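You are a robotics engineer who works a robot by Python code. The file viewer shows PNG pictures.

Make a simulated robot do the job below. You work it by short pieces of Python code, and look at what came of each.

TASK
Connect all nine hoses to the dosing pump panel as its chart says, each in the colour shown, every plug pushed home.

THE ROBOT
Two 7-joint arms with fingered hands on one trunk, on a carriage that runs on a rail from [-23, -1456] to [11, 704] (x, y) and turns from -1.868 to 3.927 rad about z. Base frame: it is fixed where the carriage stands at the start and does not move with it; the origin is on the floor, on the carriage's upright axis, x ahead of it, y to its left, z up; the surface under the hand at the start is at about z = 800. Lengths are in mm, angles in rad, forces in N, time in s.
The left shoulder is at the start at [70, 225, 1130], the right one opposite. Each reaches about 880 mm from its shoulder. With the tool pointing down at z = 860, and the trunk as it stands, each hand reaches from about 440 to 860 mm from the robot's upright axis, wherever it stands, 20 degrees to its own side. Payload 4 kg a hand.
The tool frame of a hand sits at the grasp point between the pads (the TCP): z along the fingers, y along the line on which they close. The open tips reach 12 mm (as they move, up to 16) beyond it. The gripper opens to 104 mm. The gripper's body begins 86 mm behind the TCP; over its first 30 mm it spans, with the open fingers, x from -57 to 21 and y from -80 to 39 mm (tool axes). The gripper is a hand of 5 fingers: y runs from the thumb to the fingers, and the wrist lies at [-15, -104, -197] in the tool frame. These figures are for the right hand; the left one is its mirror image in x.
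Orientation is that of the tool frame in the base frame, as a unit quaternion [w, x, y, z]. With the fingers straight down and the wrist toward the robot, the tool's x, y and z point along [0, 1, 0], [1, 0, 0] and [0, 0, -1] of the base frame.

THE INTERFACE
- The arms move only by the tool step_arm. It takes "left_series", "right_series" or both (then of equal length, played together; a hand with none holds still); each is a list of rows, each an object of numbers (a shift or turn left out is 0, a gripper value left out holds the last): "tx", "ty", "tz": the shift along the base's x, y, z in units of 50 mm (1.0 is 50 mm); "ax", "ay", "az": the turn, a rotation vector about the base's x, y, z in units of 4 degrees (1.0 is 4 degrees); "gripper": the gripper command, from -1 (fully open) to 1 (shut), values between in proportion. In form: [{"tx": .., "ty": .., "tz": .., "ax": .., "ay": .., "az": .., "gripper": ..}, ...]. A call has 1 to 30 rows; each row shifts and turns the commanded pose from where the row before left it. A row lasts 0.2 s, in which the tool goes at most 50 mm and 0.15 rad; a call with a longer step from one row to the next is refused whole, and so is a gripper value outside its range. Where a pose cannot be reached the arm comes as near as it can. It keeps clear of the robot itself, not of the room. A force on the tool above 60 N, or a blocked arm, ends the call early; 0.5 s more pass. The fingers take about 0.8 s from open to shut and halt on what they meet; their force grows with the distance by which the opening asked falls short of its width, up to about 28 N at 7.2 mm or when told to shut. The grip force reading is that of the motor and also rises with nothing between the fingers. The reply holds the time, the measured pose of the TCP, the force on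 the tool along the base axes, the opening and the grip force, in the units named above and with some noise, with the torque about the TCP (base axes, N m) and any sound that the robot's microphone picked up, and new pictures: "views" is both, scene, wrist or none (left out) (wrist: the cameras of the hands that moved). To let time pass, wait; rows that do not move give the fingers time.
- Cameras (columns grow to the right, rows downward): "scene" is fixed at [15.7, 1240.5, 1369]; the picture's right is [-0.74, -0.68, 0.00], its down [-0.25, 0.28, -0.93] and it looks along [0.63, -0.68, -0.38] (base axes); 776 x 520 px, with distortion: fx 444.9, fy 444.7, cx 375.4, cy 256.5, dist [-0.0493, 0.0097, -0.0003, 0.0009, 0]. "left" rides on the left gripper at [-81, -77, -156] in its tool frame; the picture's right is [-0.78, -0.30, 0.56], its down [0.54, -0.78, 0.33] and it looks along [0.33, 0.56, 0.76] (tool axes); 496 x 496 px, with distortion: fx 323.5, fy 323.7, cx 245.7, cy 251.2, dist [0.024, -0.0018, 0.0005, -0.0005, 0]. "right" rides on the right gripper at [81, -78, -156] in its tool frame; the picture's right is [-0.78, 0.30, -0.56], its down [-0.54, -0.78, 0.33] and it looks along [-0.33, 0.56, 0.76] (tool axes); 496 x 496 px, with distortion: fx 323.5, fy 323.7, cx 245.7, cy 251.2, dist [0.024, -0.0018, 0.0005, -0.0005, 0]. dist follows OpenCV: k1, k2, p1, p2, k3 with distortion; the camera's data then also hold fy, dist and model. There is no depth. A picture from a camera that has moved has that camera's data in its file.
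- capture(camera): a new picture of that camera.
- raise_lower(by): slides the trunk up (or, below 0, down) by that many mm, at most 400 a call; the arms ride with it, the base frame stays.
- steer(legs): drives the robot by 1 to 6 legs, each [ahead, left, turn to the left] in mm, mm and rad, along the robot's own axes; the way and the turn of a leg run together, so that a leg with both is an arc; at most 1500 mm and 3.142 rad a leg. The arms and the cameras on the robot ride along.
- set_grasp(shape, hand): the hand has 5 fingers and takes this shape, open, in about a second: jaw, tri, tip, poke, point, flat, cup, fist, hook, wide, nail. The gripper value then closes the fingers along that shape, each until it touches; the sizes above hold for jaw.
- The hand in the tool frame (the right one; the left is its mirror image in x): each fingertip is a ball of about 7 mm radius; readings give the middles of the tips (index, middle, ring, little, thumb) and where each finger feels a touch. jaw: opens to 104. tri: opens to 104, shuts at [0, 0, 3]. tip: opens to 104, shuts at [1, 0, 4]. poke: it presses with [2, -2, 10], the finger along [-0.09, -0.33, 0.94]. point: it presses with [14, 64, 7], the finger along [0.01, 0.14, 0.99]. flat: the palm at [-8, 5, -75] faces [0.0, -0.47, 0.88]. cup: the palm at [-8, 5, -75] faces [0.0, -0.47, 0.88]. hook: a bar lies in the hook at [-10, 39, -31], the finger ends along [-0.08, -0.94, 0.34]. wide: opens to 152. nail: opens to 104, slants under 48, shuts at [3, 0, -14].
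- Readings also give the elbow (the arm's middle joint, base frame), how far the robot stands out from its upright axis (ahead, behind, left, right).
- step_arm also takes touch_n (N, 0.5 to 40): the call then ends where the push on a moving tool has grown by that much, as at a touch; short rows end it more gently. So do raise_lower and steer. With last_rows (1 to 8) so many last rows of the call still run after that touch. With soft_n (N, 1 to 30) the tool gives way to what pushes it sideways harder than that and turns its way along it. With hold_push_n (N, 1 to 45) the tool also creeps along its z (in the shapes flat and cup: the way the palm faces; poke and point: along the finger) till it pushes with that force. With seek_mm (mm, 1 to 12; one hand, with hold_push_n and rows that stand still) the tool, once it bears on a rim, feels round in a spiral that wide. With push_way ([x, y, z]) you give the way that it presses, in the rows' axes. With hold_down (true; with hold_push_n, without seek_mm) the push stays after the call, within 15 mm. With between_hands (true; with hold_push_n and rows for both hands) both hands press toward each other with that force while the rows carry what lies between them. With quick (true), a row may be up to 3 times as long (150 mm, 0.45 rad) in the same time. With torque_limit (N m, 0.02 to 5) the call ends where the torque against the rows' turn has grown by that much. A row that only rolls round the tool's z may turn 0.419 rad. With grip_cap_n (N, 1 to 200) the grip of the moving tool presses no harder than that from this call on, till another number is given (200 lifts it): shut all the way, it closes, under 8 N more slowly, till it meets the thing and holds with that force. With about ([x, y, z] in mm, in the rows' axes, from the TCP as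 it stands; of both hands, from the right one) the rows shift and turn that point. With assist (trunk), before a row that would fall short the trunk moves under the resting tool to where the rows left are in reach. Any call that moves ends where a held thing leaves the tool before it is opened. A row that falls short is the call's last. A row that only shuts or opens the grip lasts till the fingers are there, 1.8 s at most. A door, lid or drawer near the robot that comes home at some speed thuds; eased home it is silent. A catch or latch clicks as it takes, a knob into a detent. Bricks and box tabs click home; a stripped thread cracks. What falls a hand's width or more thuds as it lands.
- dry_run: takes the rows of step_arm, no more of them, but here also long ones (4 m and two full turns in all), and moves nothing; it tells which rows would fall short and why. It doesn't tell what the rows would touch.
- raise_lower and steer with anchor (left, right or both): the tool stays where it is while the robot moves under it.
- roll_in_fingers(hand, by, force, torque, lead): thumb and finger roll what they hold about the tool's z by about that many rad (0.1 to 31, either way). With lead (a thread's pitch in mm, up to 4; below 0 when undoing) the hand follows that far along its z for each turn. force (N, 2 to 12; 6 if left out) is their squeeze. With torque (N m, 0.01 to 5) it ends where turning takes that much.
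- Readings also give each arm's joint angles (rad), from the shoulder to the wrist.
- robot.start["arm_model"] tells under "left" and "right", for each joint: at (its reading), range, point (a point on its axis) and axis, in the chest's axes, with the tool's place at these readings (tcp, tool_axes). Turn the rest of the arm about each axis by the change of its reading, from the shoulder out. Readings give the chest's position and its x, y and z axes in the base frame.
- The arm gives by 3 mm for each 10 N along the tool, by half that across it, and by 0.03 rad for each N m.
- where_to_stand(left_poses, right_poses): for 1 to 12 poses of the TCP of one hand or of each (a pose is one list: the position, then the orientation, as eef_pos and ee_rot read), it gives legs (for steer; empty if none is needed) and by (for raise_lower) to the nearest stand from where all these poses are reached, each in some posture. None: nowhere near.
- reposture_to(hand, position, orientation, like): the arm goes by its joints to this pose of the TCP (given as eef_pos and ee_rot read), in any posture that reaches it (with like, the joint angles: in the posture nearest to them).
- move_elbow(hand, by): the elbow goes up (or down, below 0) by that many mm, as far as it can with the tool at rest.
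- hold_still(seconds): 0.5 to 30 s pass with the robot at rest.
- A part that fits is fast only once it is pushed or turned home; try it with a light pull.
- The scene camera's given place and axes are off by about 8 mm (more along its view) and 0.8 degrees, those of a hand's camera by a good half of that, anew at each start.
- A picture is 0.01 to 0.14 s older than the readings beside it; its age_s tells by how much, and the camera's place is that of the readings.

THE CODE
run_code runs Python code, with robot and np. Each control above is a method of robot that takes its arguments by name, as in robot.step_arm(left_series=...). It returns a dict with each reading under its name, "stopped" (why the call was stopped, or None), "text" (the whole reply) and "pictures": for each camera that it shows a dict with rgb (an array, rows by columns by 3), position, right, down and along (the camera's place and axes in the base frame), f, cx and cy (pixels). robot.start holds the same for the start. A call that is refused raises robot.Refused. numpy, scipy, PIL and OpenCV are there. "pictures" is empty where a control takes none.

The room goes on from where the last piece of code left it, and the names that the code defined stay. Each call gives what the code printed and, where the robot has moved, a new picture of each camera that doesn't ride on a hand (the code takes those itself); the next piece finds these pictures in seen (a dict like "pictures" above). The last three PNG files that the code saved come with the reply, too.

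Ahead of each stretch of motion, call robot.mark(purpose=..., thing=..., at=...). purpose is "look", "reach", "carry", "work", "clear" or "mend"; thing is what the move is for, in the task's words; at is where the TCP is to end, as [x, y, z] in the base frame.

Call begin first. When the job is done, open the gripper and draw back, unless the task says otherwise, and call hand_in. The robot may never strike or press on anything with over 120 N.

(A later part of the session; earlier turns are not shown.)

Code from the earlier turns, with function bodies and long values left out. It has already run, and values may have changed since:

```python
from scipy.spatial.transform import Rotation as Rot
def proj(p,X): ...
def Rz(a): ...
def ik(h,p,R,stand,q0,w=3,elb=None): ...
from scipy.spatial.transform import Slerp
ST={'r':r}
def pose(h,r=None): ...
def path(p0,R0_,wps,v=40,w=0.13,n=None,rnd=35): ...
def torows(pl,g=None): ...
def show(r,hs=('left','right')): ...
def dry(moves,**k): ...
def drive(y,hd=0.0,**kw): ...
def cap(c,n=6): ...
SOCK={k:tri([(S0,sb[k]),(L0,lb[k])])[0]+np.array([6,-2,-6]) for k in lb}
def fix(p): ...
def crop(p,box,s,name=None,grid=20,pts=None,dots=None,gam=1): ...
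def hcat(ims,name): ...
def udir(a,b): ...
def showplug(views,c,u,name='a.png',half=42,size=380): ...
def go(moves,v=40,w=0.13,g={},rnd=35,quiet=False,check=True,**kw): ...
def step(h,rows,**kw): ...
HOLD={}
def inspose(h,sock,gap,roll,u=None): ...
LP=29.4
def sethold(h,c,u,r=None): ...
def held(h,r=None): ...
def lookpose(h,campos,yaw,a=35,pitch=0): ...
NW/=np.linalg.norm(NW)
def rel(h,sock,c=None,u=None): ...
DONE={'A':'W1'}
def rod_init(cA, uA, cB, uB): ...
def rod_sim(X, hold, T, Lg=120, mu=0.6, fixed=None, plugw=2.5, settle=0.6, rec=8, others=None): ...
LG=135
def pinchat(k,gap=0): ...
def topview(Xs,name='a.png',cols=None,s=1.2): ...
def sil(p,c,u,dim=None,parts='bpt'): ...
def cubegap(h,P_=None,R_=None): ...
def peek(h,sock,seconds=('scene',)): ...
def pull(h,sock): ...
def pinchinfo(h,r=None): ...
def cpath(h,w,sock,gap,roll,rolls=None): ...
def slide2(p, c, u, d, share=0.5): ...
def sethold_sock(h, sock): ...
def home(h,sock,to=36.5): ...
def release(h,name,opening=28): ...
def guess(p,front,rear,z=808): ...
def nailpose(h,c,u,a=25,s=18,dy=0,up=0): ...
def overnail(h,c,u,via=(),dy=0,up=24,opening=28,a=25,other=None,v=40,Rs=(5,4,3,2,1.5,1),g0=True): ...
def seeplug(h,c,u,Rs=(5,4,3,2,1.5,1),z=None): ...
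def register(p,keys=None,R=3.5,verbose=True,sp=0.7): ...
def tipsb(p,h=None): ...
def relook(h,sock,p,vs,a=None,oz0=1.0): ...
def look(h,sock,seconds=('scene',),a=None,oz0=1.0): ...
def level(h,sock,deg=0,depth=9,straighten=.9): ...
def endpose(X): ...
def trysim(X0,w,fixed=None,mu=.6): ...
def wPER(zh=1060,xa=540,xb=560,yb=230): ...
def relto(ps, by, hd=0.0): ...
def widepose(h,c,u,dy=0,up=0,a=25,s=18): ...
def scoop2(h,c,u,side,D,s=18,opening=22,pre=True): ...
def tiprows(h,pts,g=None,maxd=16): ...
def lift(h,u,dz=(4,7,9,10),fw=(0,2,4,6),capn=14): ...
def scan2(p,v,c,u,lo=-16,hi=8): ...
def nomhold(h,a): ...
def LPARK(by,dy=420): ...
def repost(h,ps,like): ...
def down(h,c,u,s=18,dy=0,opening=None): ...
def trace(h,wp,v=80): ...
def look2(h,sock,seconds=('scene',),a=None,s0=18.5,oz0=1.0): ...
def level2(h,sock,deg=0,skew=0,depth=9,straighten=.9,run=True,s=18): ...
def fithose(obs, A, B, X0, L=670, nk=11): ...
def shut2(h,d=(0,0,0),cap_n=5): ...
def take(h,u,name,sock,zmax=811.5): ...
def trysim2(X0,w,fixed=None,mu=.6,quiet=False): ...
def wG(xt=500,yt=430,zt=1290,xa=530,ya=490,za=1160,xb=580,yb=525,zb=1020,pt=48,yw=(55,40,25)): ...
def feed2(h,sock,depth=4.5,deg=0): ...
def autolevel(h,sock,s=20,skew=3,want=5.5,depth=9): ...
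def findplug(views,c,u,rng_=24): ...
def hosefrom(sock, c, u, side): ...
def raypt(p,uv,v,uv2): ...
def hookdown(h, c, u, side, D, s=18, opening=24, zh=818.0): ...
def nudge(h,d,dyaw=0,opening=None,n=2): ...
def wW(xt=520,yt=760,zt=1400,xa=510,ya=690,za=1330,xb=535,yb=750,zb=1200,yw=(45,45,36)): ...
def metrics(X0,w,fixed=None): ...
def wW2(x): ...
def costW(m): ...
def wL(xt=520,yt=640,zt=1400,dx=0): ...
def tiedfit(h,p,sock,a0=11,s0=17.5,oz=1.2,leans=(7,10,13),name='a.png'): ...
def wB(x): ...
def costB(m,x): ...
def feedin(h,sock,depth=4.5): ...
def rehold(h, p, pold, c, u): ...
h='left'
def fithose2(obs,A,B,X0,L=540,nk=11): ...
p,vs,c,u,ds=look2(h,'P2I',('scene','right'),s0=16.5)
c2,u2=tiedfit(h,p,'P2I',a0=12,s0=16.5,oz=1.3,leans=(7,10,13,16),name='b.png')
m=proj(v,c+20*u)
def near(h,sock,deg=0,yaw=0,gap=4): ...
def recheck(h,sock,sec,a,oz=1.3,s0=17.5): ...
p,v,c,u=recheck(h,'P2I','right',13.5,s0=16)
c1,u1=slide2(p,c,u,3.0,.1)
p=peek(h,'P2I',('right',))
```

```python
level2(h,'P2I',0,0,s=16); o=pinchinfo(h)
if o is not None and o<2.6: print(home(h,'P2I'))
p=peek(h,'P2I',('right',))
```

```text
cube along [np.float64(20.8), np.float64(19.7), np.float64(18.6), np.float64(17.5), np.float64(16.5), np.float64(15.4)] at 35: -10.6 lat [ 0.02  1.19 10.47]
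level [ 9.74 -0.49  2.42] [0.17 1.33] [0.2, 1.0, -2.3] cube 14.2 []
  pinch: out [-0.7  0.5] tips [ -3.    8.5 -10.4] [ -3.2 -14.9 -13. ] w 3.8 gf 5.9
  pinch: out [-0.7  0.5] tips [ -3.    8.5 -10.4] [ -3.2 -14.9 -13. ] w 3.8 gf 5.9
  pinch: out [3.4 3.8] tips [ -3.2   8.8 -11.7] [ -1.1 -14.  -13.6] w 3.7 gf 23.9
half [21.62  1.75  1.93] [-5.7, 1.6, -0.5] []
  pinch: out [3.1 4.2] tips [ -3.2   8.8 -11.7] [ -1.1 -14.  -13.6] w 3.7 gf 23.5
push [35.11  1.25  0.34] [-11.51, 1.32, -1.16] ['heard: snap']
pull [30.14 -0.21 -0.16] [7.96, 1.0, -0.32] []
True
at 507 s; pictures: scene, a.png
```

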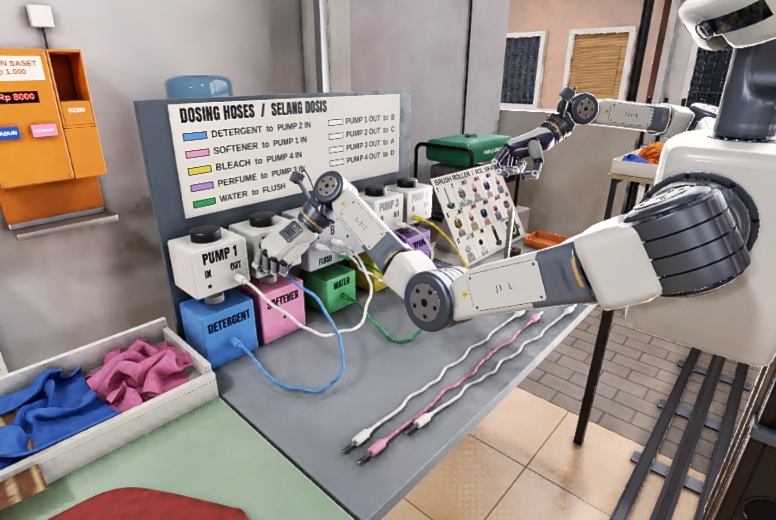

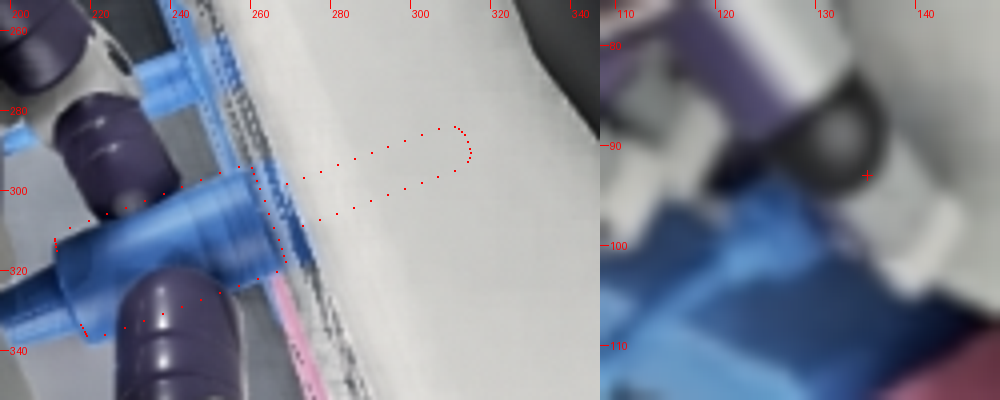

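```python
DONE['P2I']='blue'
v=fix(cap('scene',12)); crop(v,(330,395,450,475),10,'b.png',10)
PL={}
for k,(f_,r_) in dict(W3l=((355.5,442),(367,433)),PNKl=((373,451),(384,442)),W4l=((418,424),(429,416))).items():
    c,u=guess(v,f_,r_); res=findplug([v],c,udir(np.radians(88),0),12); PL[k]=(res[0],res[1]); print(k,res[0],np.degrees(np.arctan2(res[1][1],res[1][0])).round(1))
hcat(sum([showplug([v],*PL[k],None) for k in PL],[]),'a.png')
HOLD['right']=nomhold('right',23)
pk=nailpose('right',PL['PNKl'][0]-[15,0,0],PL['PNKl'][1],25,20,0,0); HOLD_=HOLD['right']; HOLD['right']=nomhold('right',15); ins=inspose('right','SOF',-29,35); HOLD['right']=HOLD_
seeds=[[1.3,1.15,-1.57,2.3,-2.5,1.3,-.8],[1.0,1.0,-1.0,2.2,-1.5,1.,-2.],[.6,.4,1.,2.,0,-1.3,-1.5],[.5,.8,.8,2.2,-.5,-1.2,-1.]]
for cz in (1200,1140,1090):
  for by,hd in ((700,0),(700,.32),(620,.32),(540,.32),(620,.7),(540,.7),(470,.7),(470,.32)):
    o=[]
    for s_ in seeds:
        q,e,m,pts=ik('right',*pk,(by,hd,cz),np.array(s_)); q2,e2,m2,pts2=ik('right',*ins,(by,hd,cz),q)
        if e<1: o.append((round(m,2),round(m2,2) if e2<1 else -round(e2),q.round(1).tolist(),pts[3].round().tolist()))
    o.sort(reverse=True); print(cz,by,hd,o[:1])
```

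```text
W3l [421.89 853.41 808.  ] 90.1
PNKl [388.05 852.39 808.  ] 88.7
W4l [371.54 752.13 808.  ] 85.2
1200 700 0 [(np.float64(0.53), -16, [0.3, 0.1, -1.2, 2.0, -0.2, -1.4, 1.4], [173.0, 450.0, 875.0])]
1200 700 0.32 [(np.float64(0.38), np.float64(0.47), [-0.0, 0.2, -0.9, 2.1, -0.4, -1.4, 1.4], [169.0, 455.0, 865.0])]
1200 620 0.32 [(np.float64(0.48), np.float64(0.49), [0.2, 0.1, -1.0, 1.9, -0.4, -1.5, 1.5], [217.0, 441.0, 868.0])]
1200 540 0.32 [(np.float64(0.36), -14, [0.4, -0.0, -1.2, 1.7, -0.3, -1.5, 1.7], [277.0, 429.0, 898.0])]
1200 620 0.7 [(np.float64(0.35), np.float64(0.32), [-0.1, 0.2, -0.6, 2.2, -0.5, -1.5, 1.5], [210.0, 444.0, 863.0])]
1200 540 0.7 [(np.float64(0.47), np.float64(0.36), [0.1, 0.1, -0.8, 1.9, -0.5, -1.5, 1.6], [249.0, 439.0, 864.0])]
1200 470 0.7 [(np.float64(0.42), np.float64(0.4), [0.4, 0.0, -0.9, 1.7, -0.4, -1.6, 1.7], [296.0, 433.0, 885.0])]
1200 470 0.32 [(np.float64(0.2), -43, [0.7, -0.2, -1.4, 1.4, -0.1, -1.4, 1.9], [310.0, 425.0, 942.0])]
1140 700 0 [(np.float64(0.44), -8, [0.4, 0.1, -1.2, 2.1, -0.1, -1.6, 1.4], [211.0, 459.0, 828.0])]
1140 700 0.32 [(np.float64(0.25), np.float64(0.43), [0.0, 0.1, -0.8, 2.3, -0.3, -1.6, 1.2], [169.0, 486.0, 801.0])]
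1140 620 0.32 [(np.float64(0.39), np.float64(0.45), [0.2, 0.0, -1.0, 2.0, -0.3, -1.6, 1.4], [224.0, 465.0, 811.0])]
1140 540 0.32 [(np.float64(0.35), -6, [0.6, -0.1, -1.2, 1.8, -0.1, -1.7, 1.7], [308.0, 443.0, 858.0])]
1140 620 0.7 [(np.float64(0.23), np.float64(0.67), [1.6, 0.3, -2.3, 2.3, -2.6, 1.6, -0.1], [518.0, 624.0, 1130.0])]
1140 540 0.7 [(np.float64(0.38), np.float64(0.67), [1.6, 0.2, -2.2, 2.0, -2.5, 1.5, -0.2], [496.0, 588.0, 1133.0])]
1140 470 0.7 [(np.float64(0.44), np.float64(0.66), [1.5, 0.1, -2.1, 1.8, -2.4, 1.5, -0.3], [473.0, 550.0, 1122.0])]
1140 470 0.32 [(np.float64(0.21), -35, [0.8, -0.2, -1.4, 1.5, 0.1, -1.6, 2.0], [347.0, 435.0, 918.0])]
1090 700 0 [(np.float64(0.34), -5, [0.9, 0.2, -1.5, 2.1, 0.2, -1.7, 1.9], [341.0, 442.0, 880.0])]
1090 700 0.32 [(np.float64(0.17), np.float64(0.64), [1.7, 0.3, -2.1, 2.3, -2.6, 1.5, -0.3], [480.0, 546.0, 1106.0])]
1090 620 0.32 [(np.float64(0.4), np.float64(0.63), [1.7, 0.1, -2.1, 2.1, -2.5, 1.5, -0.4], [466.0, 533.0, 1109.0])]
1090 540 0.32 [(np.float64(0.3), -3, [1.6, -0.1, -2.0, 1.8, -2.4, 1.4, -0.5], [445.0, 504.0, 1088.0])]
1090 620 0.7 [(np.float64(0.14), np.float64(0.59), [1.7, 0.4, -2.2, 2.4, -2.5, 1.6, -0.1], [516.0, 622.0, 1131.0])]
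1090 540 0.7 [(np.float64(0.39), np.float64(0.6), [1.7, 0.2, -2.1, 2.1, -2.4, 1.5, -0.2], [495.0, 585.0, 1130.0])]
1090 470 0.7 [(np.float64(0.51), np.float64(0.6), [1.7, 0.1, -2.1, 1.9, -2.3, 1.5, -0.3], [475.0, 547.0, 1116.0])]
1090 470 0.32 [(np.float64(0.21), -31, [1.1, -0.2, -1.5, 1.6, 0.3, -1.6, 2.1], [390.0, 448.0, 929.0])]
at 507 s; pictures: b.png, a.png
```

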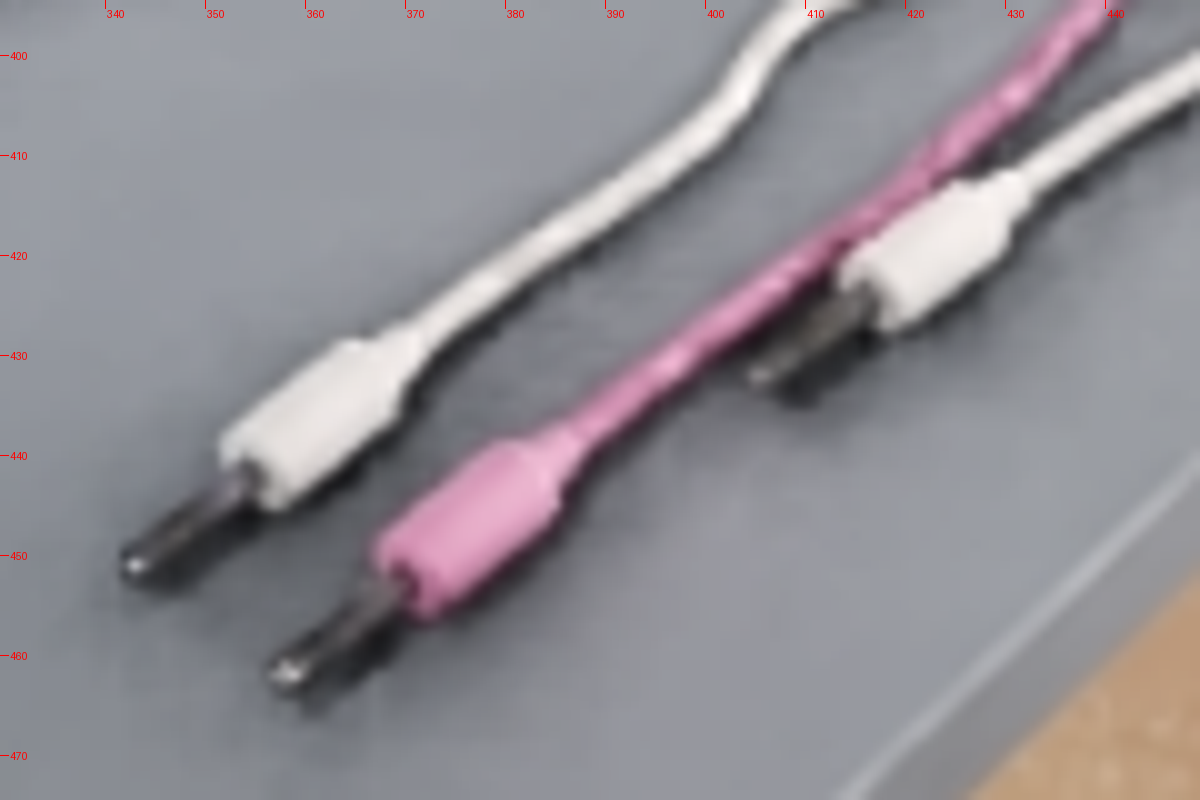

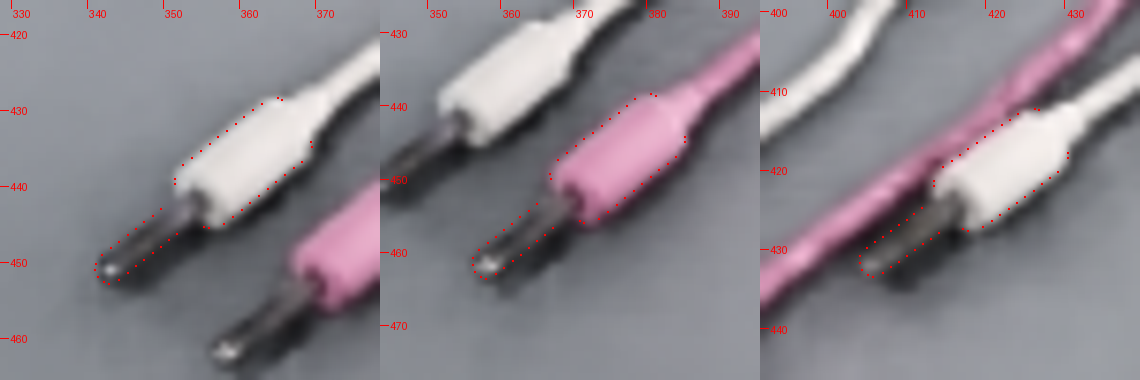

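```python
cP=PL['PNKl'][0]-[15,0,0]; uP=udir(np.radians(90),0)
XP=rod_init(cP,uP,np.array([380,251.,808]),np.array([0,-1.,0])); XP=rod_sim(XP,lambda t:(cP+t*np.array([0,12,28]),uP),.3,LG,.6,settle=.3)[0]
pin=XP[0]-18*uP
eS=[([700,712,885],2,6),(pinchat('SOF',41),0,0),(pinchat('SOF',0),0,0)]
def wP(x):
    return [(pin,90,1),([385,820,960],88,22),([395,690,1220],85,45),([410,x[0],1440],x[3],55),([x[1],x[2],1452],x[3],58),([x[1]+5,x[2]+35,1400],x[4],52),(list(x[5:8]),x[8],42),(list(x[9:12]),x[12],28),([680,706,990],8,14)]+eS
res=[]
for x in ([480,495,430,65,60, 510,560,1290,50, 590,670,1130,25],[500,495,460,65,60, 500,600,1290,50, 590,690,1130,25],[460,490,400,70,62, 500,560,1290,55, 590,680,1130,28]):
    m=metrics(XP,wP(x)); res.append(m); print('ym %.1f ye %.1f minx %.0f'%(m['ym'],m['ye'],m['minx']),m['end'].round(),m['yaw'],'trail %.2f'%m['trail'])
topview([m['X'] for m in res]+[m['tr'] for m in res]); print(res[0]['tr'].round())
```

```text
ym 22.5 ye 8.1 minx 373 [482. 303. 804.] -84 trail -0.34
ym 31.9 ye 3.1 minx 373 [483. 331. 804.] -78 trail -0.25
ym 17.8 ye 7.5 minx 373 [472. 307. 804.] -85 trail -0.35
[[380. 252. 804.]
 [380. 252. 804.]
 [380. 257. 804.]
 [380. 264. 804.]
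 [380. 266. 804.]
 [379. 272. 804.]
 [379. 281. 804.]
 [379. 295. 804.]
 [380. 307. 804.]
 [380. 313. 804.]
 [380. 317. 804.]
 [380. 328. 804.]
 [381. 360. 804.]
 [385. 427. 815.]
 [388. 454. 848.]
 [387. 451. 858.]
 [404. 437. 867.]
 [429. 418. 821.]
 [438. 413. 803.]
 [438. 413. 803.]
 [438. 413. 803.]
 [438. 413. 803.]
 [437. 411. 804.]
 [437. 390. 804.]
 [454. 357. 804.]
 [467. 344. 804.]
 [469. 341. 804.]
 [472. 336. 804.]
 [475. 326. 804.]
 [480. 311. 804.]
 [491. 297. 804.]
 [486. 302. 804.]
 [482. 303. 804.]]
at 507 s; pictures: a.png
```

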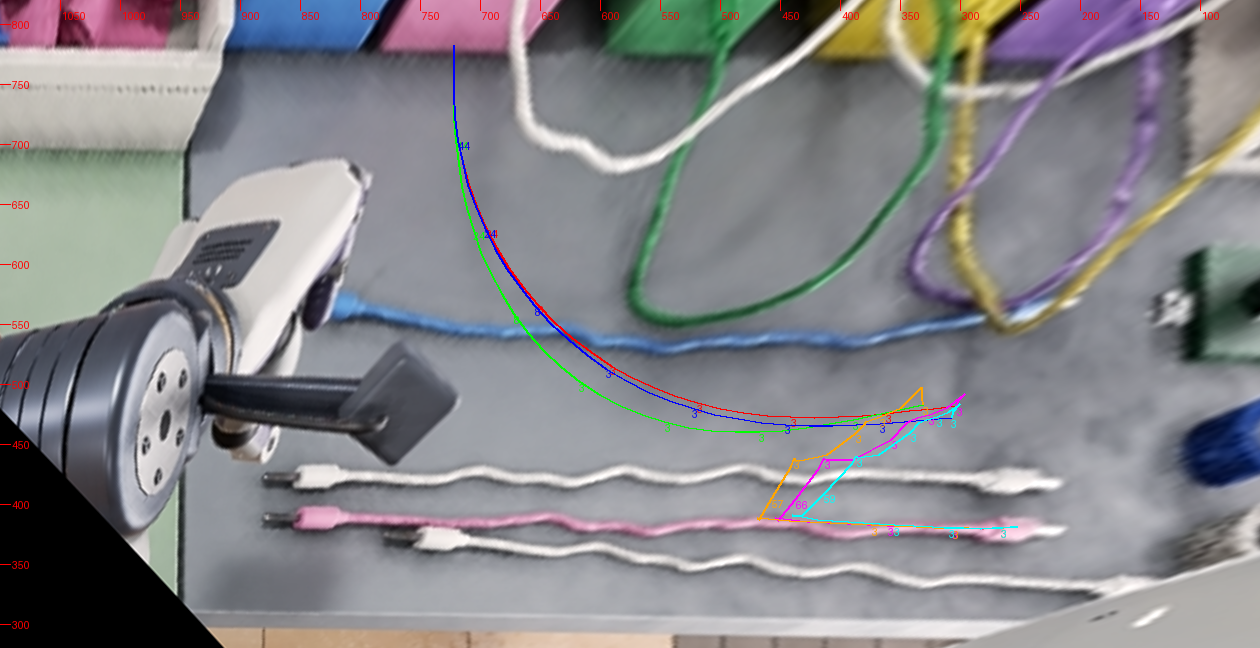

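```python
x=[470,500,420,68,62, 505,570,1290,55, 590,680,1130,28]; w=wP(x); m=metrics(XP,w); print('ym %.1f'%m['ym'],m['end'].round(),m['yaw'])
HOLD['right']=nomhold('right',22)
wpP=cpath('right',w[:-2],'SOF',13,35,rolls=[0,0,0,0,0,0,5,18,33,35])
PP=path(*wpP[0],wpP[1:],v=90,w=.3)
def scanstand(h,PP,stand,q0,verbose=False):
    q=np.array(q0,float); mm=9;ee=0; out=[]
    for P_,R_ in PP:
        q,e,m_,pts=ik(h,P_,R_,stand,q); mm=min(mm,m_); ee=max(ee,e); out.append((q,e,m_,pts))
        if verbose: print(P_.round(),q.round(2),'e %.1f m %.2f'%(e,m_),'elb',pts[3].round(),'wr',pts[5].round())
    return mm,ee,out
for cz in (1200,1140):
  for by,hd in ((700,.32),(620,.32),(620,.5),(540,.5),(540,.7),(470,.7),(470,.55)):
    for nm,q0 in (('b',[1.6,.2,-2.2,2.,-2.5,1.5,-.2]),('a',[.2,.1,-1.,1.9,-.4,-1.5,1.5])):
        mm,ee,out=scanstand('right',PP,(by,hd,cz),q0); j=int(np.argmin([o[2] for o in out])); print(cz,by,hd,nm,'m %.2f e %.0f'%(mm,ee),'at',PP[j][0].round(),out[j][0].round(1))
```

```text
ym 22.9 [483. 311. 804.] -81
1200 700 0.32 b m 0.00 e 68 at [ 389.  792. 1025.] [ 1.9  0.7 -2.2  2.5 -2.8  1.1 -0.2]
1200 700 0.32 a m 0.00 e 68 at [ 389.  792. 1025.] [ 1.8  0.7 -2.1  2.5  0.4 -1.1  2.8]
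1200 620 0.32 b m 0.00 e 141 at [ 626.  697. 1073.] [-1.2  2.6  1.1  2.  -2.1  1.4  0.1]
1200 620 0.32 a m 0.00 e 142 at [ 626.  697. 1073.] [-1.2  2.5  1.2  1.9  1.2 -1.3  3. ]
1200 620 0.5 b m 0.00 e 76 at [696. 717. 920.] [-1.2  2.6  0.7  1.7 -1.8  0.9  0.3]
1200 620 0.5 a m 0.00 e 73 at [ 389.  792. 1025.] [ 1.7  0.6 -1.9  2.5  0.4 -1.6  3. ]
1200 540 0.5 b m 0.00 e 42 at [ 392.  755. 1103.] [ 2.   0.5 -1.9  2.5 -2.6  1.5  0. ]
1200 540 0.5 a m 0.00 e 42 at [ 392.  755. 1103.] [ 1.4  0.5 -1.5  2.5  0.4 -1.7  2.7]
1200 540 0.7 b m 0.00 e 65 at [711. 724. 864.] [-1.2  2.6  0.5  1.6 -1.6  0.7  0.3]
1200 540 0.7 a m 0.00 e 131 at [ 396.  718. 1180.] [ 0.6 -0.4 -0.4  2.5 -0.6 -2.   1.1]
1200 470 0.7 b m 0.00 e 34 at [ 396.  718. 1180.] [ 2.2  0.6 -1.9  2.5 -2.3  1.5  0.1]
1200 470 0.7 a m 0.00 e 102 at [ 400.  667. 1248.] [ 0.8 -0.4 -0.4  2.5 -0.6 -2.   1.2]
1200 470 0.55 b m 0.00 e 18 at [ 400.  667. 1248.] [ 2.3  0.7 -1.7  2.5 -2.2  1.4 -0. ]
1200 470 0.55 a m 0.00 e 18 at [ 400.  667. 1248.] [ 2.1  0.7 -1.5  2.5  0.9 -1.6  3. ]
1140 700 0.32 b m 0.00 e 56 at [385. 826. 947.] [ 1.7  0.5 -2.   2.5 -2.7  1.4 -0.3]
1140 700 0.32 a m 0.00 e 56 at [385. 826. 947.] [ 1.5  0.6 -1.8  2.5  0.4 -1.5  2.6]
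1140 620 0.32 b m 0.00 e 24 at [ 392.  755. 1103.] [ 2.2  0.6 -1.8  2.5 -2.3  1.2 -0.2]
1140 620 0.32 a m 0.00 e 25 at [ 392.  755. 1103.] [ 2.1  0.6 -1.8  2.5  0.9 -1.2  2.9]
1140 620 0.5 b m 0.00 e 50 at [ 389.  792. 1025.] [ 2.1  0.5 -2.   2.5 -2.4  1.4 -0.1]
1140 620 0.5 a m 0.00 e 95 at [ 392.  755. 1103.] [ 0.5 -0.4 -0.3  2.5 -0.3 -2.   1. ]
1140 540 0.5 b m 0.00 e 13 at [ 392.  755. 1103.] [ 2.1  0.6 -1.8  2.5 -2.4  1.5 -0.1]
1140 540 0.5 a m 0.00 e 13 at [ 392.  755. 1103.] [ 1.6  0.5 -1.3  2.5  0.6 -1.8  2.7]
1140 540 0.7 b m 0.00 e 40 at [ 389.  792. 1025.] [ 2.1  0.5 -2.   2.5 -2.4  1.6  0. ]
1140 540 0.7 a m 0.00 e 120 at [ 392.  755. 1103.] [ 0.5 -0.4 -0.4  2.5 -0.6 -2.   1. ]
1140 470 0.7 b m 0.00 e 6 at [ 396.  718. 1180.] [ 2.3  0.7 -1.7  2.5 -2.2  1.5 -0.1]
1140 470 0.7 a m 0.00 e 95 at [ 396.  718. 1180.] [ 0.7 -0.4 -0.4  2.5 -0.5 -2.   1.2]
1140 470 0.55 b m 0.06 e 0 at [ 400.  667. 1248.] [ 2.3  0.7 -1.5  2.5 -2.1  1.5 -0.2]
1140 470 0.55 a m 0.00 e 0 at [ 585.  673. 1142.] [ 1.8  0.6 -1.4  2.   0.9 -2.   3. ]
at 507 s; pictures: none, as the robot has not moved
```

```python
def wP2(x):
    return [(pin,90,1),([400,820,960],88,20),([445,700,1220],82,42),([490,x[0],1440],x[3],54),([x[1],x[2],1452],x[3],57),([x[1]+5,x[2]+35,1400],x[4],52),(list(x[5:8]),x[8],42),(list(x[9:12]),x[12],28),([680,706,990],8,14)]+eS
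x=[500,505,440,68,62, 515,570,1290,55, 590,680,1130,28]; w=wP2(x); m=metrics(XP,w); print('ym %.1f'%m['ym'],m['end'].round(),m['yaw']); print(m['tr'][8:22].round().tolist())
wpP=cpath('right',w[:-2],'SOF',13,35,rolls=[0,0,0,0,0,0,5,18,33,35]); wpP=[nailpose('right',cP,uP,25,20,0,0)]+wpP+[ins]
PP=path(*wpP[0],wpP[1:],v=90,w=.3)
for cz in (1200,1140):
  for by,hd in ((540,.5),(470,.7),(470,.55),(420,.55),(420,.7),(380,.7)):
        mm,ee,out=scanstand('right',PP,(by,hd,cz),[1.6,.2,-2.2,2.,-2.5,1.5,-.2]); j=int(np.argmin([o[2] for o in out])); print(cz,by,hd,'m %.2f e %.0f'%(mm,ee),'at',PP[j][0].round(),out[j][0].round(1))
```

```text
ym 12.3 [386. 384. 804.] -94
[[382.0, 314.0, 804.0], [383.0, 325.0, 804.0], [384.0, 331.0, 804.0], [387.0, 344.0, 804.0], [395.0, 372.0, 804.0], [419.0, 435.0, 809.0], [440.0, 470.0, 837.0], [454.0, 474.0, 856.0], [464.0, 462.0, 849.0], [473.0, 434.0, 807.0], [473.0, 433.0, 803.0], [473.0, 433.0, 803.0], [473.0, 433.0, 803.0], [473.0, 433.0, 803.0]]
1200 540 0.5 m 0.00 e 7 at [ 451.  699. 1225.] [ 2.1  0.9 -1.7  2.5 -2.3  1.4 -0.3]
1200 470 0.7 m 0.00 e 6 at [ 451.  699. 1225.] [ 2.1  0.9 -1.7  2.5 -2.3  1.5 -0.2]
1200 470 0.55 m 0.06 e 5 at [ 464.  643. 1289.] [ 2.2  0.9 -1.5  2.4 -2.2  1.5 -0.3]
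1200 420 0.55 m 0.09 e 27 at [765. 730. 838.] [ 1.3 -0.1 -1.6  0.1 -1.8  1.1 -0.6]
1200 420 0.7 m 0.08 e 3 at [ 464.  643. 1289.] [ 2.2  0.9 -1.6  2.4 -2.2  1.6 -0.2]
1200 380 0.7 m 0.09 e 21 at [765. 730. 838.] [ 1.3  0.  -1.6  0.1 -1.8  1.2 -0.5]
1140 540 0.5 m 0.06 e 0 at [ 437.  739. 1151.] [ 2.1  0.7 -1.6  2.5 -2.3  1.4 -0.3]
1140 470 0.7 m 0.09 e 0 at [ 451.  699. 1225.] [ 2.2  0.9 -1.6  2.4 -2.2  1.5 -0.3]
1140 470 0.55 m 0.19 e 0 at [ 464.  643. 1289.] [ 2.3  0.9 -1.4  2.3 -2.1  1.5 -0.4]
1140 420 0.55 m 0.09 e 19 at [765. 730. 838.] [ 1.4 -0.1 -1.6  0.1 -1.8  1.3 -0.6]
1140 420 0.7 m 0.21 e 0 at [ 464.  643. 1289.] [ 2.3  0.9 -1.5  2.3 -2.1  1.6 -0.4]
1140 380 0.7 m 0.09 e 13 at [765. 730. 838.] [ 1.4  0.  -1.6  0.1 -1.7  1.3 -0.6]
at 507 s; pictures: none, as the robot has not moved
```

```python
def fromstand(ps,by,hd,cz):
    a=relto(ps,by,hd); return a[0]+[0,0,ST['r']['chest position'][2]-cz],a[1]
h='left'; NST=(470,.62,1140)
for cam,yw in (([200,1030,1060],-22),([170,1020,1060],-15),([150,1000,1080],-10)):
    LK=lookpose('left',cam,yw,35,22); LKn=fromstand(LK,*NST); print('park',LK[0].round(),'now',LKn[0].round())
    P_,R_=pose(h); up=-R_[:,2]; Rm=Slerp([0,1],Rot.from_matrix([R_,LKn[1]]))(.25).as_matrix()
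    tail=[(P_+25*up-4*NW,None),(P_+60*up-55*NW,None),(np.array([620,740,1075.]),Rm),LKn]; dry({h:tail}); trace(h,tail)
```

```text
park [318. 957. 927.] now [536. 697. 989.]
24 rows: every row is in reach
left fingertips at the last pose, as now bent (base frame): [[539.0, 698.0, 1004.0], [558.0, 736.0, 1029.0], [572.0, 746.0, 1025.0], [582.0, 753.0, 1022.0], [527.0, 716.0, 997.0]]
[ 741.  754. 1002.] [ 0.96 -0.02 -0.16  1.17 -0.58 -1.73  1.61] e 0.0 m 0.28 elb [ 360.  693. 1022.] wr [ 640.  650. 1173.]
[ 683.  753. 1033.] [ 0.83 -0.1  -0.04  1.53 -0.7  -1.82  1.36] e 0.0 m 0.19 elb [335. 669. 989.] wr [ 574.  656. 1203.]
[ 655.  748. 1051.] [ 0.75 -0.03 -0.04  1.78 -0.51 -1.82  1.16] e 0.0 m 0.18 elb [316. 690. 966.] wr [ 518.  681. 1215.]
[ 629.  742. 1068.] [ 1.47  0.95 -1.37  1.96  0.73 -1.52  2.15] e 0.0 m 0.49 elb [ 279.  966. 1184.] wr [ 472.  713. 1224.]
[ 613.  736. 1068.] [ 1.24  1.06 -1.13  2.05  0.71 -1.33  1.91] e 0.0 m 0.47 elb [ 242.  988. 1151.] wr [ 445.  749. 1215.]
[ 602.  731. 1057.] [ 0.97  1.12 -0.88  2.06  0.77 -1.09  1.63] e 0.0 m 0.45 elb [ 207.  999. 1121.] wr [ 435.  785. 1195.]
[ 591.  725. 1046.] [ 0.81  1.16 -0.74  2.02  0.97 -0.84  1.28] e 0.0 m 0.49 elb [ 182. 1007. 1111.] wr [ 435.  821. 1174.]
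[ 580.  720. 1034.] [ 0.65  1.14 -0.59  1.93  1.31 -0.73  0.77] e 0.0 m 0.58 elb [ 171. 1004. 1092.] wr [ 446.  852. 1155.]
[ 569.  714. 1023.] [ 0.48  0.94 -0.28  1.82  1.55 -0.95  0.25] e 0.0 m 0.70 elb [ 178.  970. 1028.] wr [ 465.  876. 1136.]
[ 558.  709. 1012.] [ 0.51  0.84 -0.25  1.68  1.75 -1.13 -0.1 ] e 0.0 m 0.83 elb [ 195.  951. 1011.] wr [ 491.  893. 1120.]
[ 547.  703. 1001.] [ 0.6   0.81 -0.33  1.53  1.91 -1.28 -0.39] e 0.0 m 0.72 elb [ 217.  942. 1014.] wr [ 522.  899. 1105.]
[540. 699. 993.] [ 0.68  0.8  -0.43  1.43  2.02 -1.39 -0.56] e 0.0 m 0.62 elb [ 234.  938. 1024.] wr [ 544.  898. 1096.]
[536. 697. 989.] [ 0.73  0.79 -0.49  1.38  2.06 -1.44 -0.65] e 0.0 m 0.57 elb [ 244.  936. 1030.] wr [ 555.  895. 1092.]
park [296. 962. 927.] now [521. 714. 989.]
23 rows: every row is in reach
left fingertips at the last pose, as now bent (base frame): [[523.0, 715.0, 1004.0], [537.0, 755.0, 1029.0], [550.0, 767.0, 1025.0], [559.0, 776.0, 1022.0], [509.0, 732.0, 997.0]]
[ 742.  754. 1001.] [ 0.96 -0.02 -0.16  1.17 -0.57 -1.73  1.62] e 0.0 m 0.28 elb [ 361.  694. 1023.] wr [ 641.  650. 1172.]
[ 686.  753. 1032.] [ 0.84 -0.1  -0.04  1.51 -0.71 -1.82  1.37] e 0.0 m 0.19 elb [336. 669. 990.] wr [ 578.  655. 1201.]
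[ 657.  748. 1050.] [ 0.75 -0.05 -0.04  1.76 -0.54 -1.82  1.18] e 0.0 m 0.18 elb [317. 686. 967.] wr [ 522.  677. 1214.]
[ 631.  742. 1068.] [ 0.7   0.1  -0.07  1.95 -0.23 -1.85  1.1 ] e 0.0 m 0.15 elb [303. 735. 955.] wr [ 475.  707. 1224.]
[ 612.  738. 1068.] [ 1.28  1.05 -1.17  2.05  0.69 -1.38  1.96] e 0.0 m 0.46 elb [ 246.  986. 1156.] wr [ 444.  741. 1216.]
[ 599.  735. 1057.] [ 0.99  1.12 -0.9   2.09  0.73 -1.15  1.7 ] e 0.0 m 0.43 elb [ 209.  999. 1123.] wr [ 429.  778. 1196.]
[ 586.  731. 1046.] [ 0.77  1.17 -0.71  2.07  0.88 -0.9   1.39] e 0.0 m 0.45 elb [ 177. 1008. 1109.] wr [ 424.  814. 1176.]
[ 573.  728. 1035.] [ 0.67  1.22 -0.66  2.    1.18 -0.68  0.97] e 0.0 m 0.51 elb [ 158. 1014. 1111.] wr [ 429.  848. 1156.]
[ 560.  724. 1023.] [ 0.41  1.01 -0.26  1.9   1.48 -0.86  0.39] e 0.0 m 0.61 elb [ 157.  984. 1039.] wr [ 442.  876. 1138.]
[ 547.  721. 1012.] [ 0.39  0.89 -0.16  1.78  1.68 -1.05 -0.  ] e 0.0 m 0.73 elb [ 168.  961. 1008.] wr [ 462.  897. 1121.]
[ 534.  717. 1001.] [ 0.46  0.84 -0.2   1.66  1.86 -1.21 -0.3 ] e 0.0 m 0.79 elb [ 185.  951. 1005.] wr [ 487.  909. 1106.]
[525. 715. 993.] [ 0.52  0.84 -0.28  1.56  1.96 -1.31 -0.47] e 0.0 m 0.69 elb [ 199.  949. 1011.] wr [ 506.  913. 1096.]
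[521. 714. 989.] [ 0.56  0.84 -0.33  1.52  2.01 -1.36 -0.56] e 0.0 m 0.64 elb [ 207.  949. 1016.] wr [ 516.  912. 1092.]
park [281. 953. 947.] now [ 503.  715. 1009.]
23 rows: every row is in reach
left fingertips at the last pose, as now bent (base frame): [[506.0, 717.0, 1024.0], [517.0, 758.0, 1049.0], [529.0, 771.0, 1046.0], [537.0, 780.0, 1042.0], [491.0, 733.0, 1017.0]]
[ 740.  754. 1002.] [ 0.95 -0.02 -0.16  1.18 -0.58 -1.73  1.61] e 0.0 m 0.28 elb [ 360.  693. 1022.] wr [ 639.  650. 1173.]
[ 682.  753. 1034.] [ 0.83 -0.1  -0.04  1.54 -0.71 -1.82  1.35] e 0.0 m 0.19 elb [334. 669. 988.] wr [ 572.  656. 1203.]
[ 651.  747. 1054.] [ 0.74 -0.04 -0.04  1.8  -0.51 -1.83  1.15] e 0.0 m 0.18 elb [315. 689. 964.] wr [ 512.  681. 1216.]
[ 624.  741. 1071.] [ 1.46  0.96 -1.37  1.99  0.71 -1.53  2.15] e 0.0 m 0.48 elb [ 276.  969. 1184.] wr [ 464.  712. 1225.]
[ 605.  737. 1066.] [ 1.2   1.08 -1.1   2.09  0.68 -1.33  1.9 ] e 0.0 m 0.43 elb [ 234.  992. 1146.] wr [ 434.  750. 1211.]
[ 588.  733. 1057.] [ 0.9   1.15 -0.81  2.11  0.75 -1.07  1.61] e 0.0 m 0.40 elb [ 192. 1005. 1118.] wr [ 418.  789. 1192.]
[ 571.  730. 1047.] [ 0.7   1.22 -0.65  2.09  0.97 -0.81  1.27] e 0.0 m 0.43 elb [ 160. 1014. 1114.] wr [ 413.  827. 1173.]
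[ 554.  726. 1038.] [ 0.49  1.2  -0.45  2.01  1.34 -0.69  0.72] e 0.0 m 0.50 elb [ 143. 1013. 1095.] wr [ 419.  860. 1155.]
[ 537.  723. 1029.] [ 0.33  0.97 -0.13  1.91  1.59 -0.96  0.2 ] e 0.0 m 0.60 elb [ 148.  977. 1023.] wr [ 433.  887. 1139.]
[ 521.  719. 1019.] [ 0.36  0.89 -0.11  1.8   1.79 -1.14 -0.15] e 0.0 m 0.72 elb [ 161.  962. 1007.] wr [ 454.  905. 1124.]
[ 509.  717. 1012.] [ 0.42  0.88 -0.16  1.72  1.92 -1.25 -0.34] e 0.0 m 0.76 elb [ 173.  959. 1009.] wr [ 472.  911. 1116.]
[ 503.  715. 1009.] [ 0.45  0.88 -0.2   1.68  1.97 -1.3  -0.43] e 0.0 m 0.71 elb [ 180.  959. 1012.] wr [ 481.  913. 1112.]
at 507 s; pictures: scene
```

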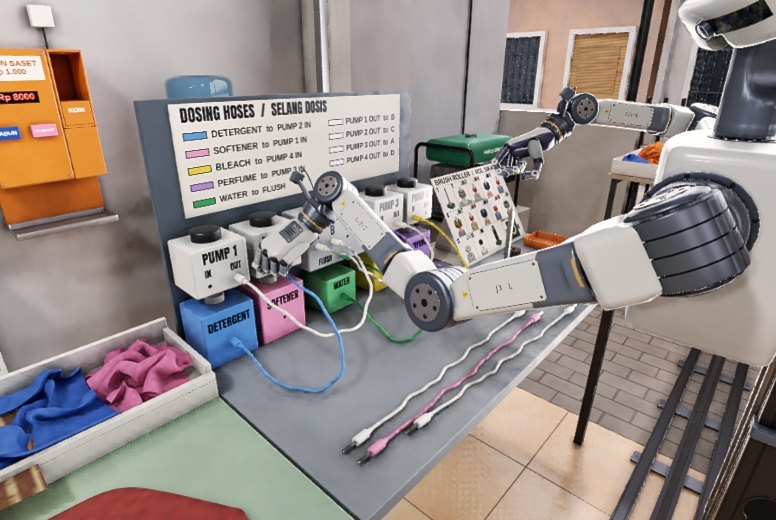

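```python
LK=lookpose('left',[175,1055,1070],-17,35,22); LKn=fromstand(LK,*NST); print(LK[0].round(),LKn[0].round())
wp=release(h,'blue hose',24); P_,R_=pose(h); up=-R_[:,2]; Rm=Slerp([0,1],Rot.from_matrix([R_,LKn[1]]))(.25).as_matrix()
tail=[(P_+25*up-4*NW,None),(P_+60*up-55*NW,None),(np.array([620,745,1075.]),Rm),LKn]
robot.mark(purpose="clear",thing="blue hose",at=LKn[0].round().tolist())
r=go({h:tail},rnd=20,w=.145)
e=np.array(r['left_elbow']); print('elbow after turn',(Rz(.6)@(e-[5,470,0])+[5,470,0]).round())
```

```text
[299. 993. 937.] [540. 737. 999.]
left [540.7 735.9 999.3] F [-0.9  0.  -0.2] w 24.3 gf 0.1 q [ 0.61  0.53  0.06  1.39  1.67 -1.76 -0.53] elb [254. 875. 972.]
  | left joints allow a turn about the tool's z of: [0.873, -3.665]
  err [ 0.35 -1.47  0.11] 0.41
elbow after turn [-18. 945. 972.]
at 512 s; pictures: scene
```

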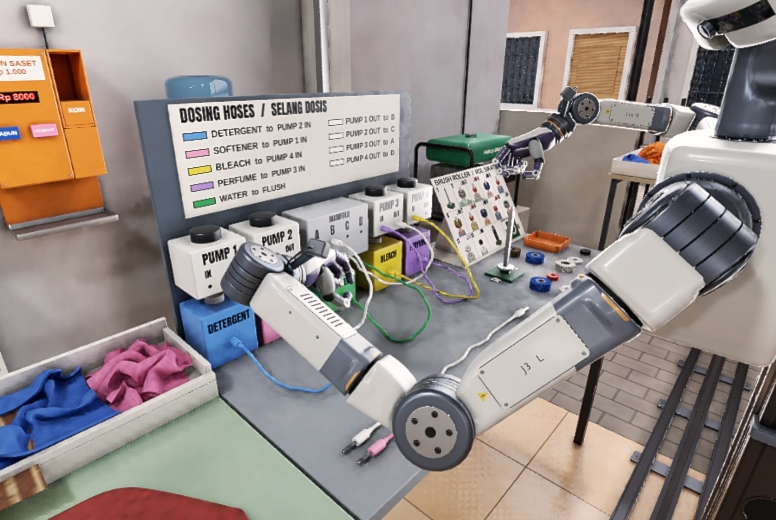

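```python
h='right'; robot.mark(purpose="reach",thing="pink hose",at=[386,834,817])
r=drive(470,.62); r=robot.raise_lower(by=-60); ST['r']=r; show(r,('left','right')); print(r['chest position'])
pR=register(cap('right',4)); pL=register(cap('left',4)); hcat([crop(pL,(0,0,496,496),1.5,None,50),crop(pR,(0,0,496,496),1.5,None,50)],'a.png')
c,u=PL['PNKl']; tg=nailpose(h,c,u,25,20,-3,24); wp=[(tg[0]+[15,-50,110],tg[1]),tg]; dry({h:wp}); trace(h,wp)
```

```text
[[3.281611348278248, -1.9392129545943162, 0.602]] [9.1, 471.3, 0.597]
left [305.3 986.2 939.8] F [-0.5  0.5  0.2] w 24.3 gf 0.1 q [ 0.61  0.53  0.06  1.38  1.67 -1.77 -0.53] elb [-10. 944. 915.]
right [ 480.   574.8 1085.9] F [0.2 0.8 0.6] w 26.2 gf 0.1 q [ 2.29  1.33 -2.04  2.18 -1.21  0.82 -2.4 ] elb [ 443.  102. 1202.]
[7.1, 470.2, 1141.2]
  reg right {'P1I': [-0.0, 0.1], 'P2O': [0.0, -0.0]} [ 0.55  0.1   0.74  1.15 -0.73 -0.56]
  reg left {'C': [-0.1, 0.1], 'D': [-0.1, 0.0], 'SOF': [0.1, -0.0], 'P1I': [0.0, -0.1], 'P2O': [-0.0, -0.0]} [-1.4  -0.37 -0.12 -1.3  -0.12 -1.64]
12 rows: every row is in reach
right fingertips at the last pose, as now bent (base frame): [[408.0, 832.0, 830.0], [383.0, 808.0, 856.0], [379.0, 790.0, 858.0], [378.0, 777.0, 859.0], [366.0, 832.0, 832.0]]
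[ 470.  602. 1065.] [ 1.47  1.25 -1.17  2.25 -1.6   1.02 -2.04] e 0.0 m 0.27 elb [ 472.  134. 1136.] wr [ 478.  443. 1222.]
[ 449.  657. 1024.] [ 1.57  1.02 -1.4   2.33 -2.04  1.14 -1.46] e 0.0 m 0.18 elb [ 508.  202. 1145.] wr [ 419.  507. 1188.]
[428. 712. 983.] [ 1.73  0.7  -1.7   2.29 -2.27  1.32 -0.94] e 0.0 m 0.22 elb [ 527.  307. 1182.] wr [ 363.  580. 1152.]
[408. 767. 942.] [ 1.87  0.32 -1.94  2.11 -2.22  1.4  -0.51] e 0.0 m 0.40 elb [ 501.  429. 1230.] wr [ 313.  661. 1114.]
[395. 806. 886.] [ 1.76  0.12 -2.01  1.93 -2.25  1.43 -0.39] e 0.0 m 0.52 elb [ 480.  493. 1198.] wr [ 290.  711. 1059.]
[388. 826. 840.] [ 1.63  0.06 -2.02  1.82 -2.35  1.43 -0.39] e 0.0 m 0.46 elb [ 472.  514. 1154.] wr [ 283.  732. 1014.]
[385. 837. 818.] [ 1.57  0.03 -2.03  1.75 -2.39  1.42 -0.4 ] e 0.0 m 0.43 elb [ 466.  522. 1131.] wr [280. 742. 991.]
at 516 s; pictures: scene, a.png
```

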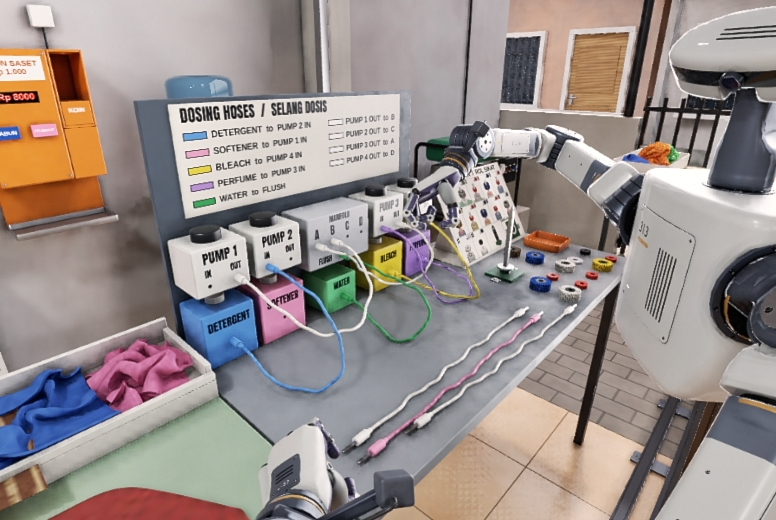

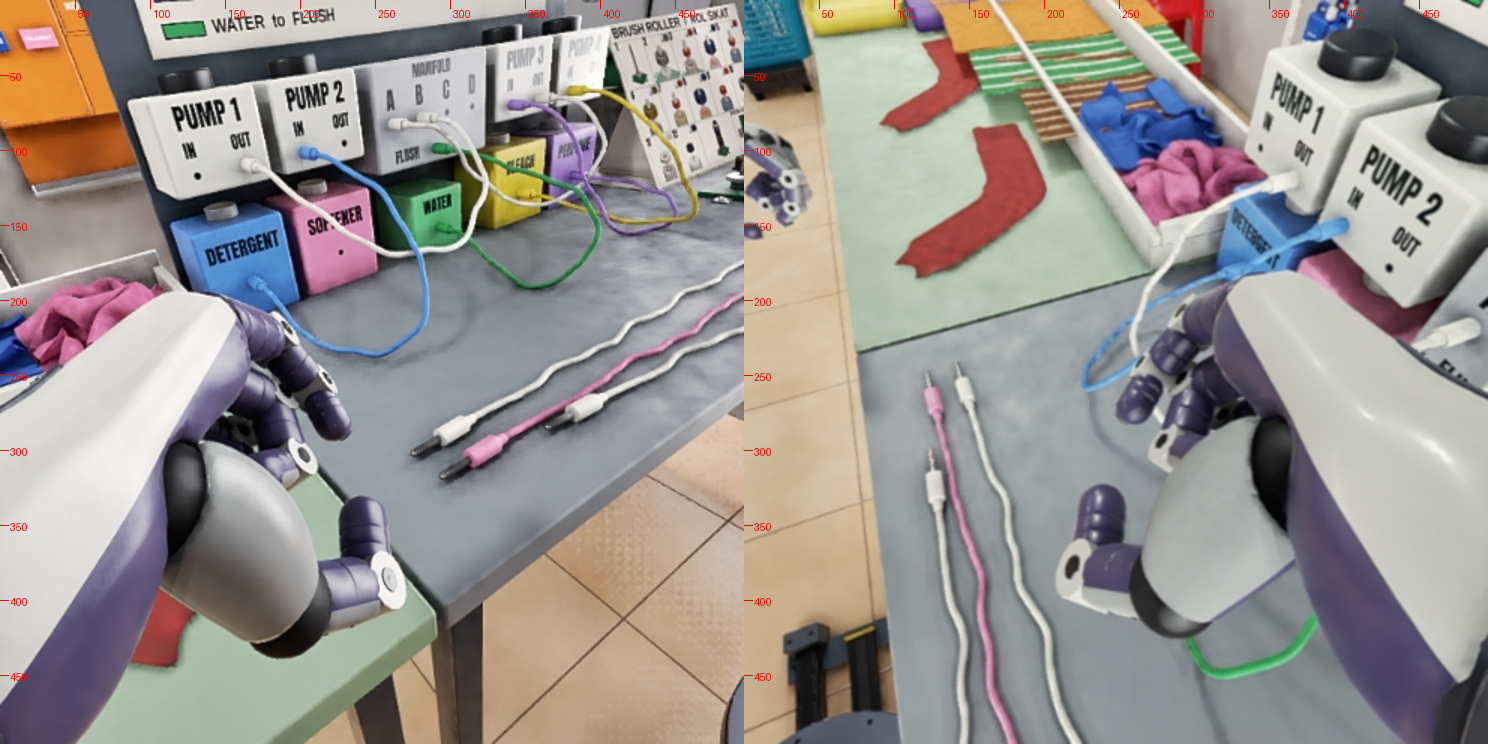

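```python
v=register(cap('scene',12)); pL=register(cap('left',8),verbose=False); pR=register(cap('right',8),verbose=False)
crop(v,(220,230,390,400),6,'a.png',10); crop(pL,(150,65,340,250),5.5,'b.png',10); crop(pR,(210,100,420,330),4.5,'c.png',10)
res=findplug([pL,pR],*PL['PNKl'],4); print(res[0],res[1]); PL['PNKl']=(res[0],res[1])
for k in ('W3l','W4l'): res=findplug([pL,pR],*PL[k],4); print(res[0],res[1]); PL[k]=(res[0],res[1])
```

```text
reg scene {'C': [0.0, 0.1], 'D': [0.0, -0.1], 'SOF': [0.0, -0.1], 'P1I': [0.0, 0.1], 'P2O': [-0.1, -0.1]} None
[387.81 852.22 808.03] [-0.01  1.    0.  ]
[422.52 852.66 807.95] [-0.  1. -0.]
[372.55 752.69 807.97] [0.1  0.99 0.  ]
at 516 s; pictures: a.png, b.png, c.png
```

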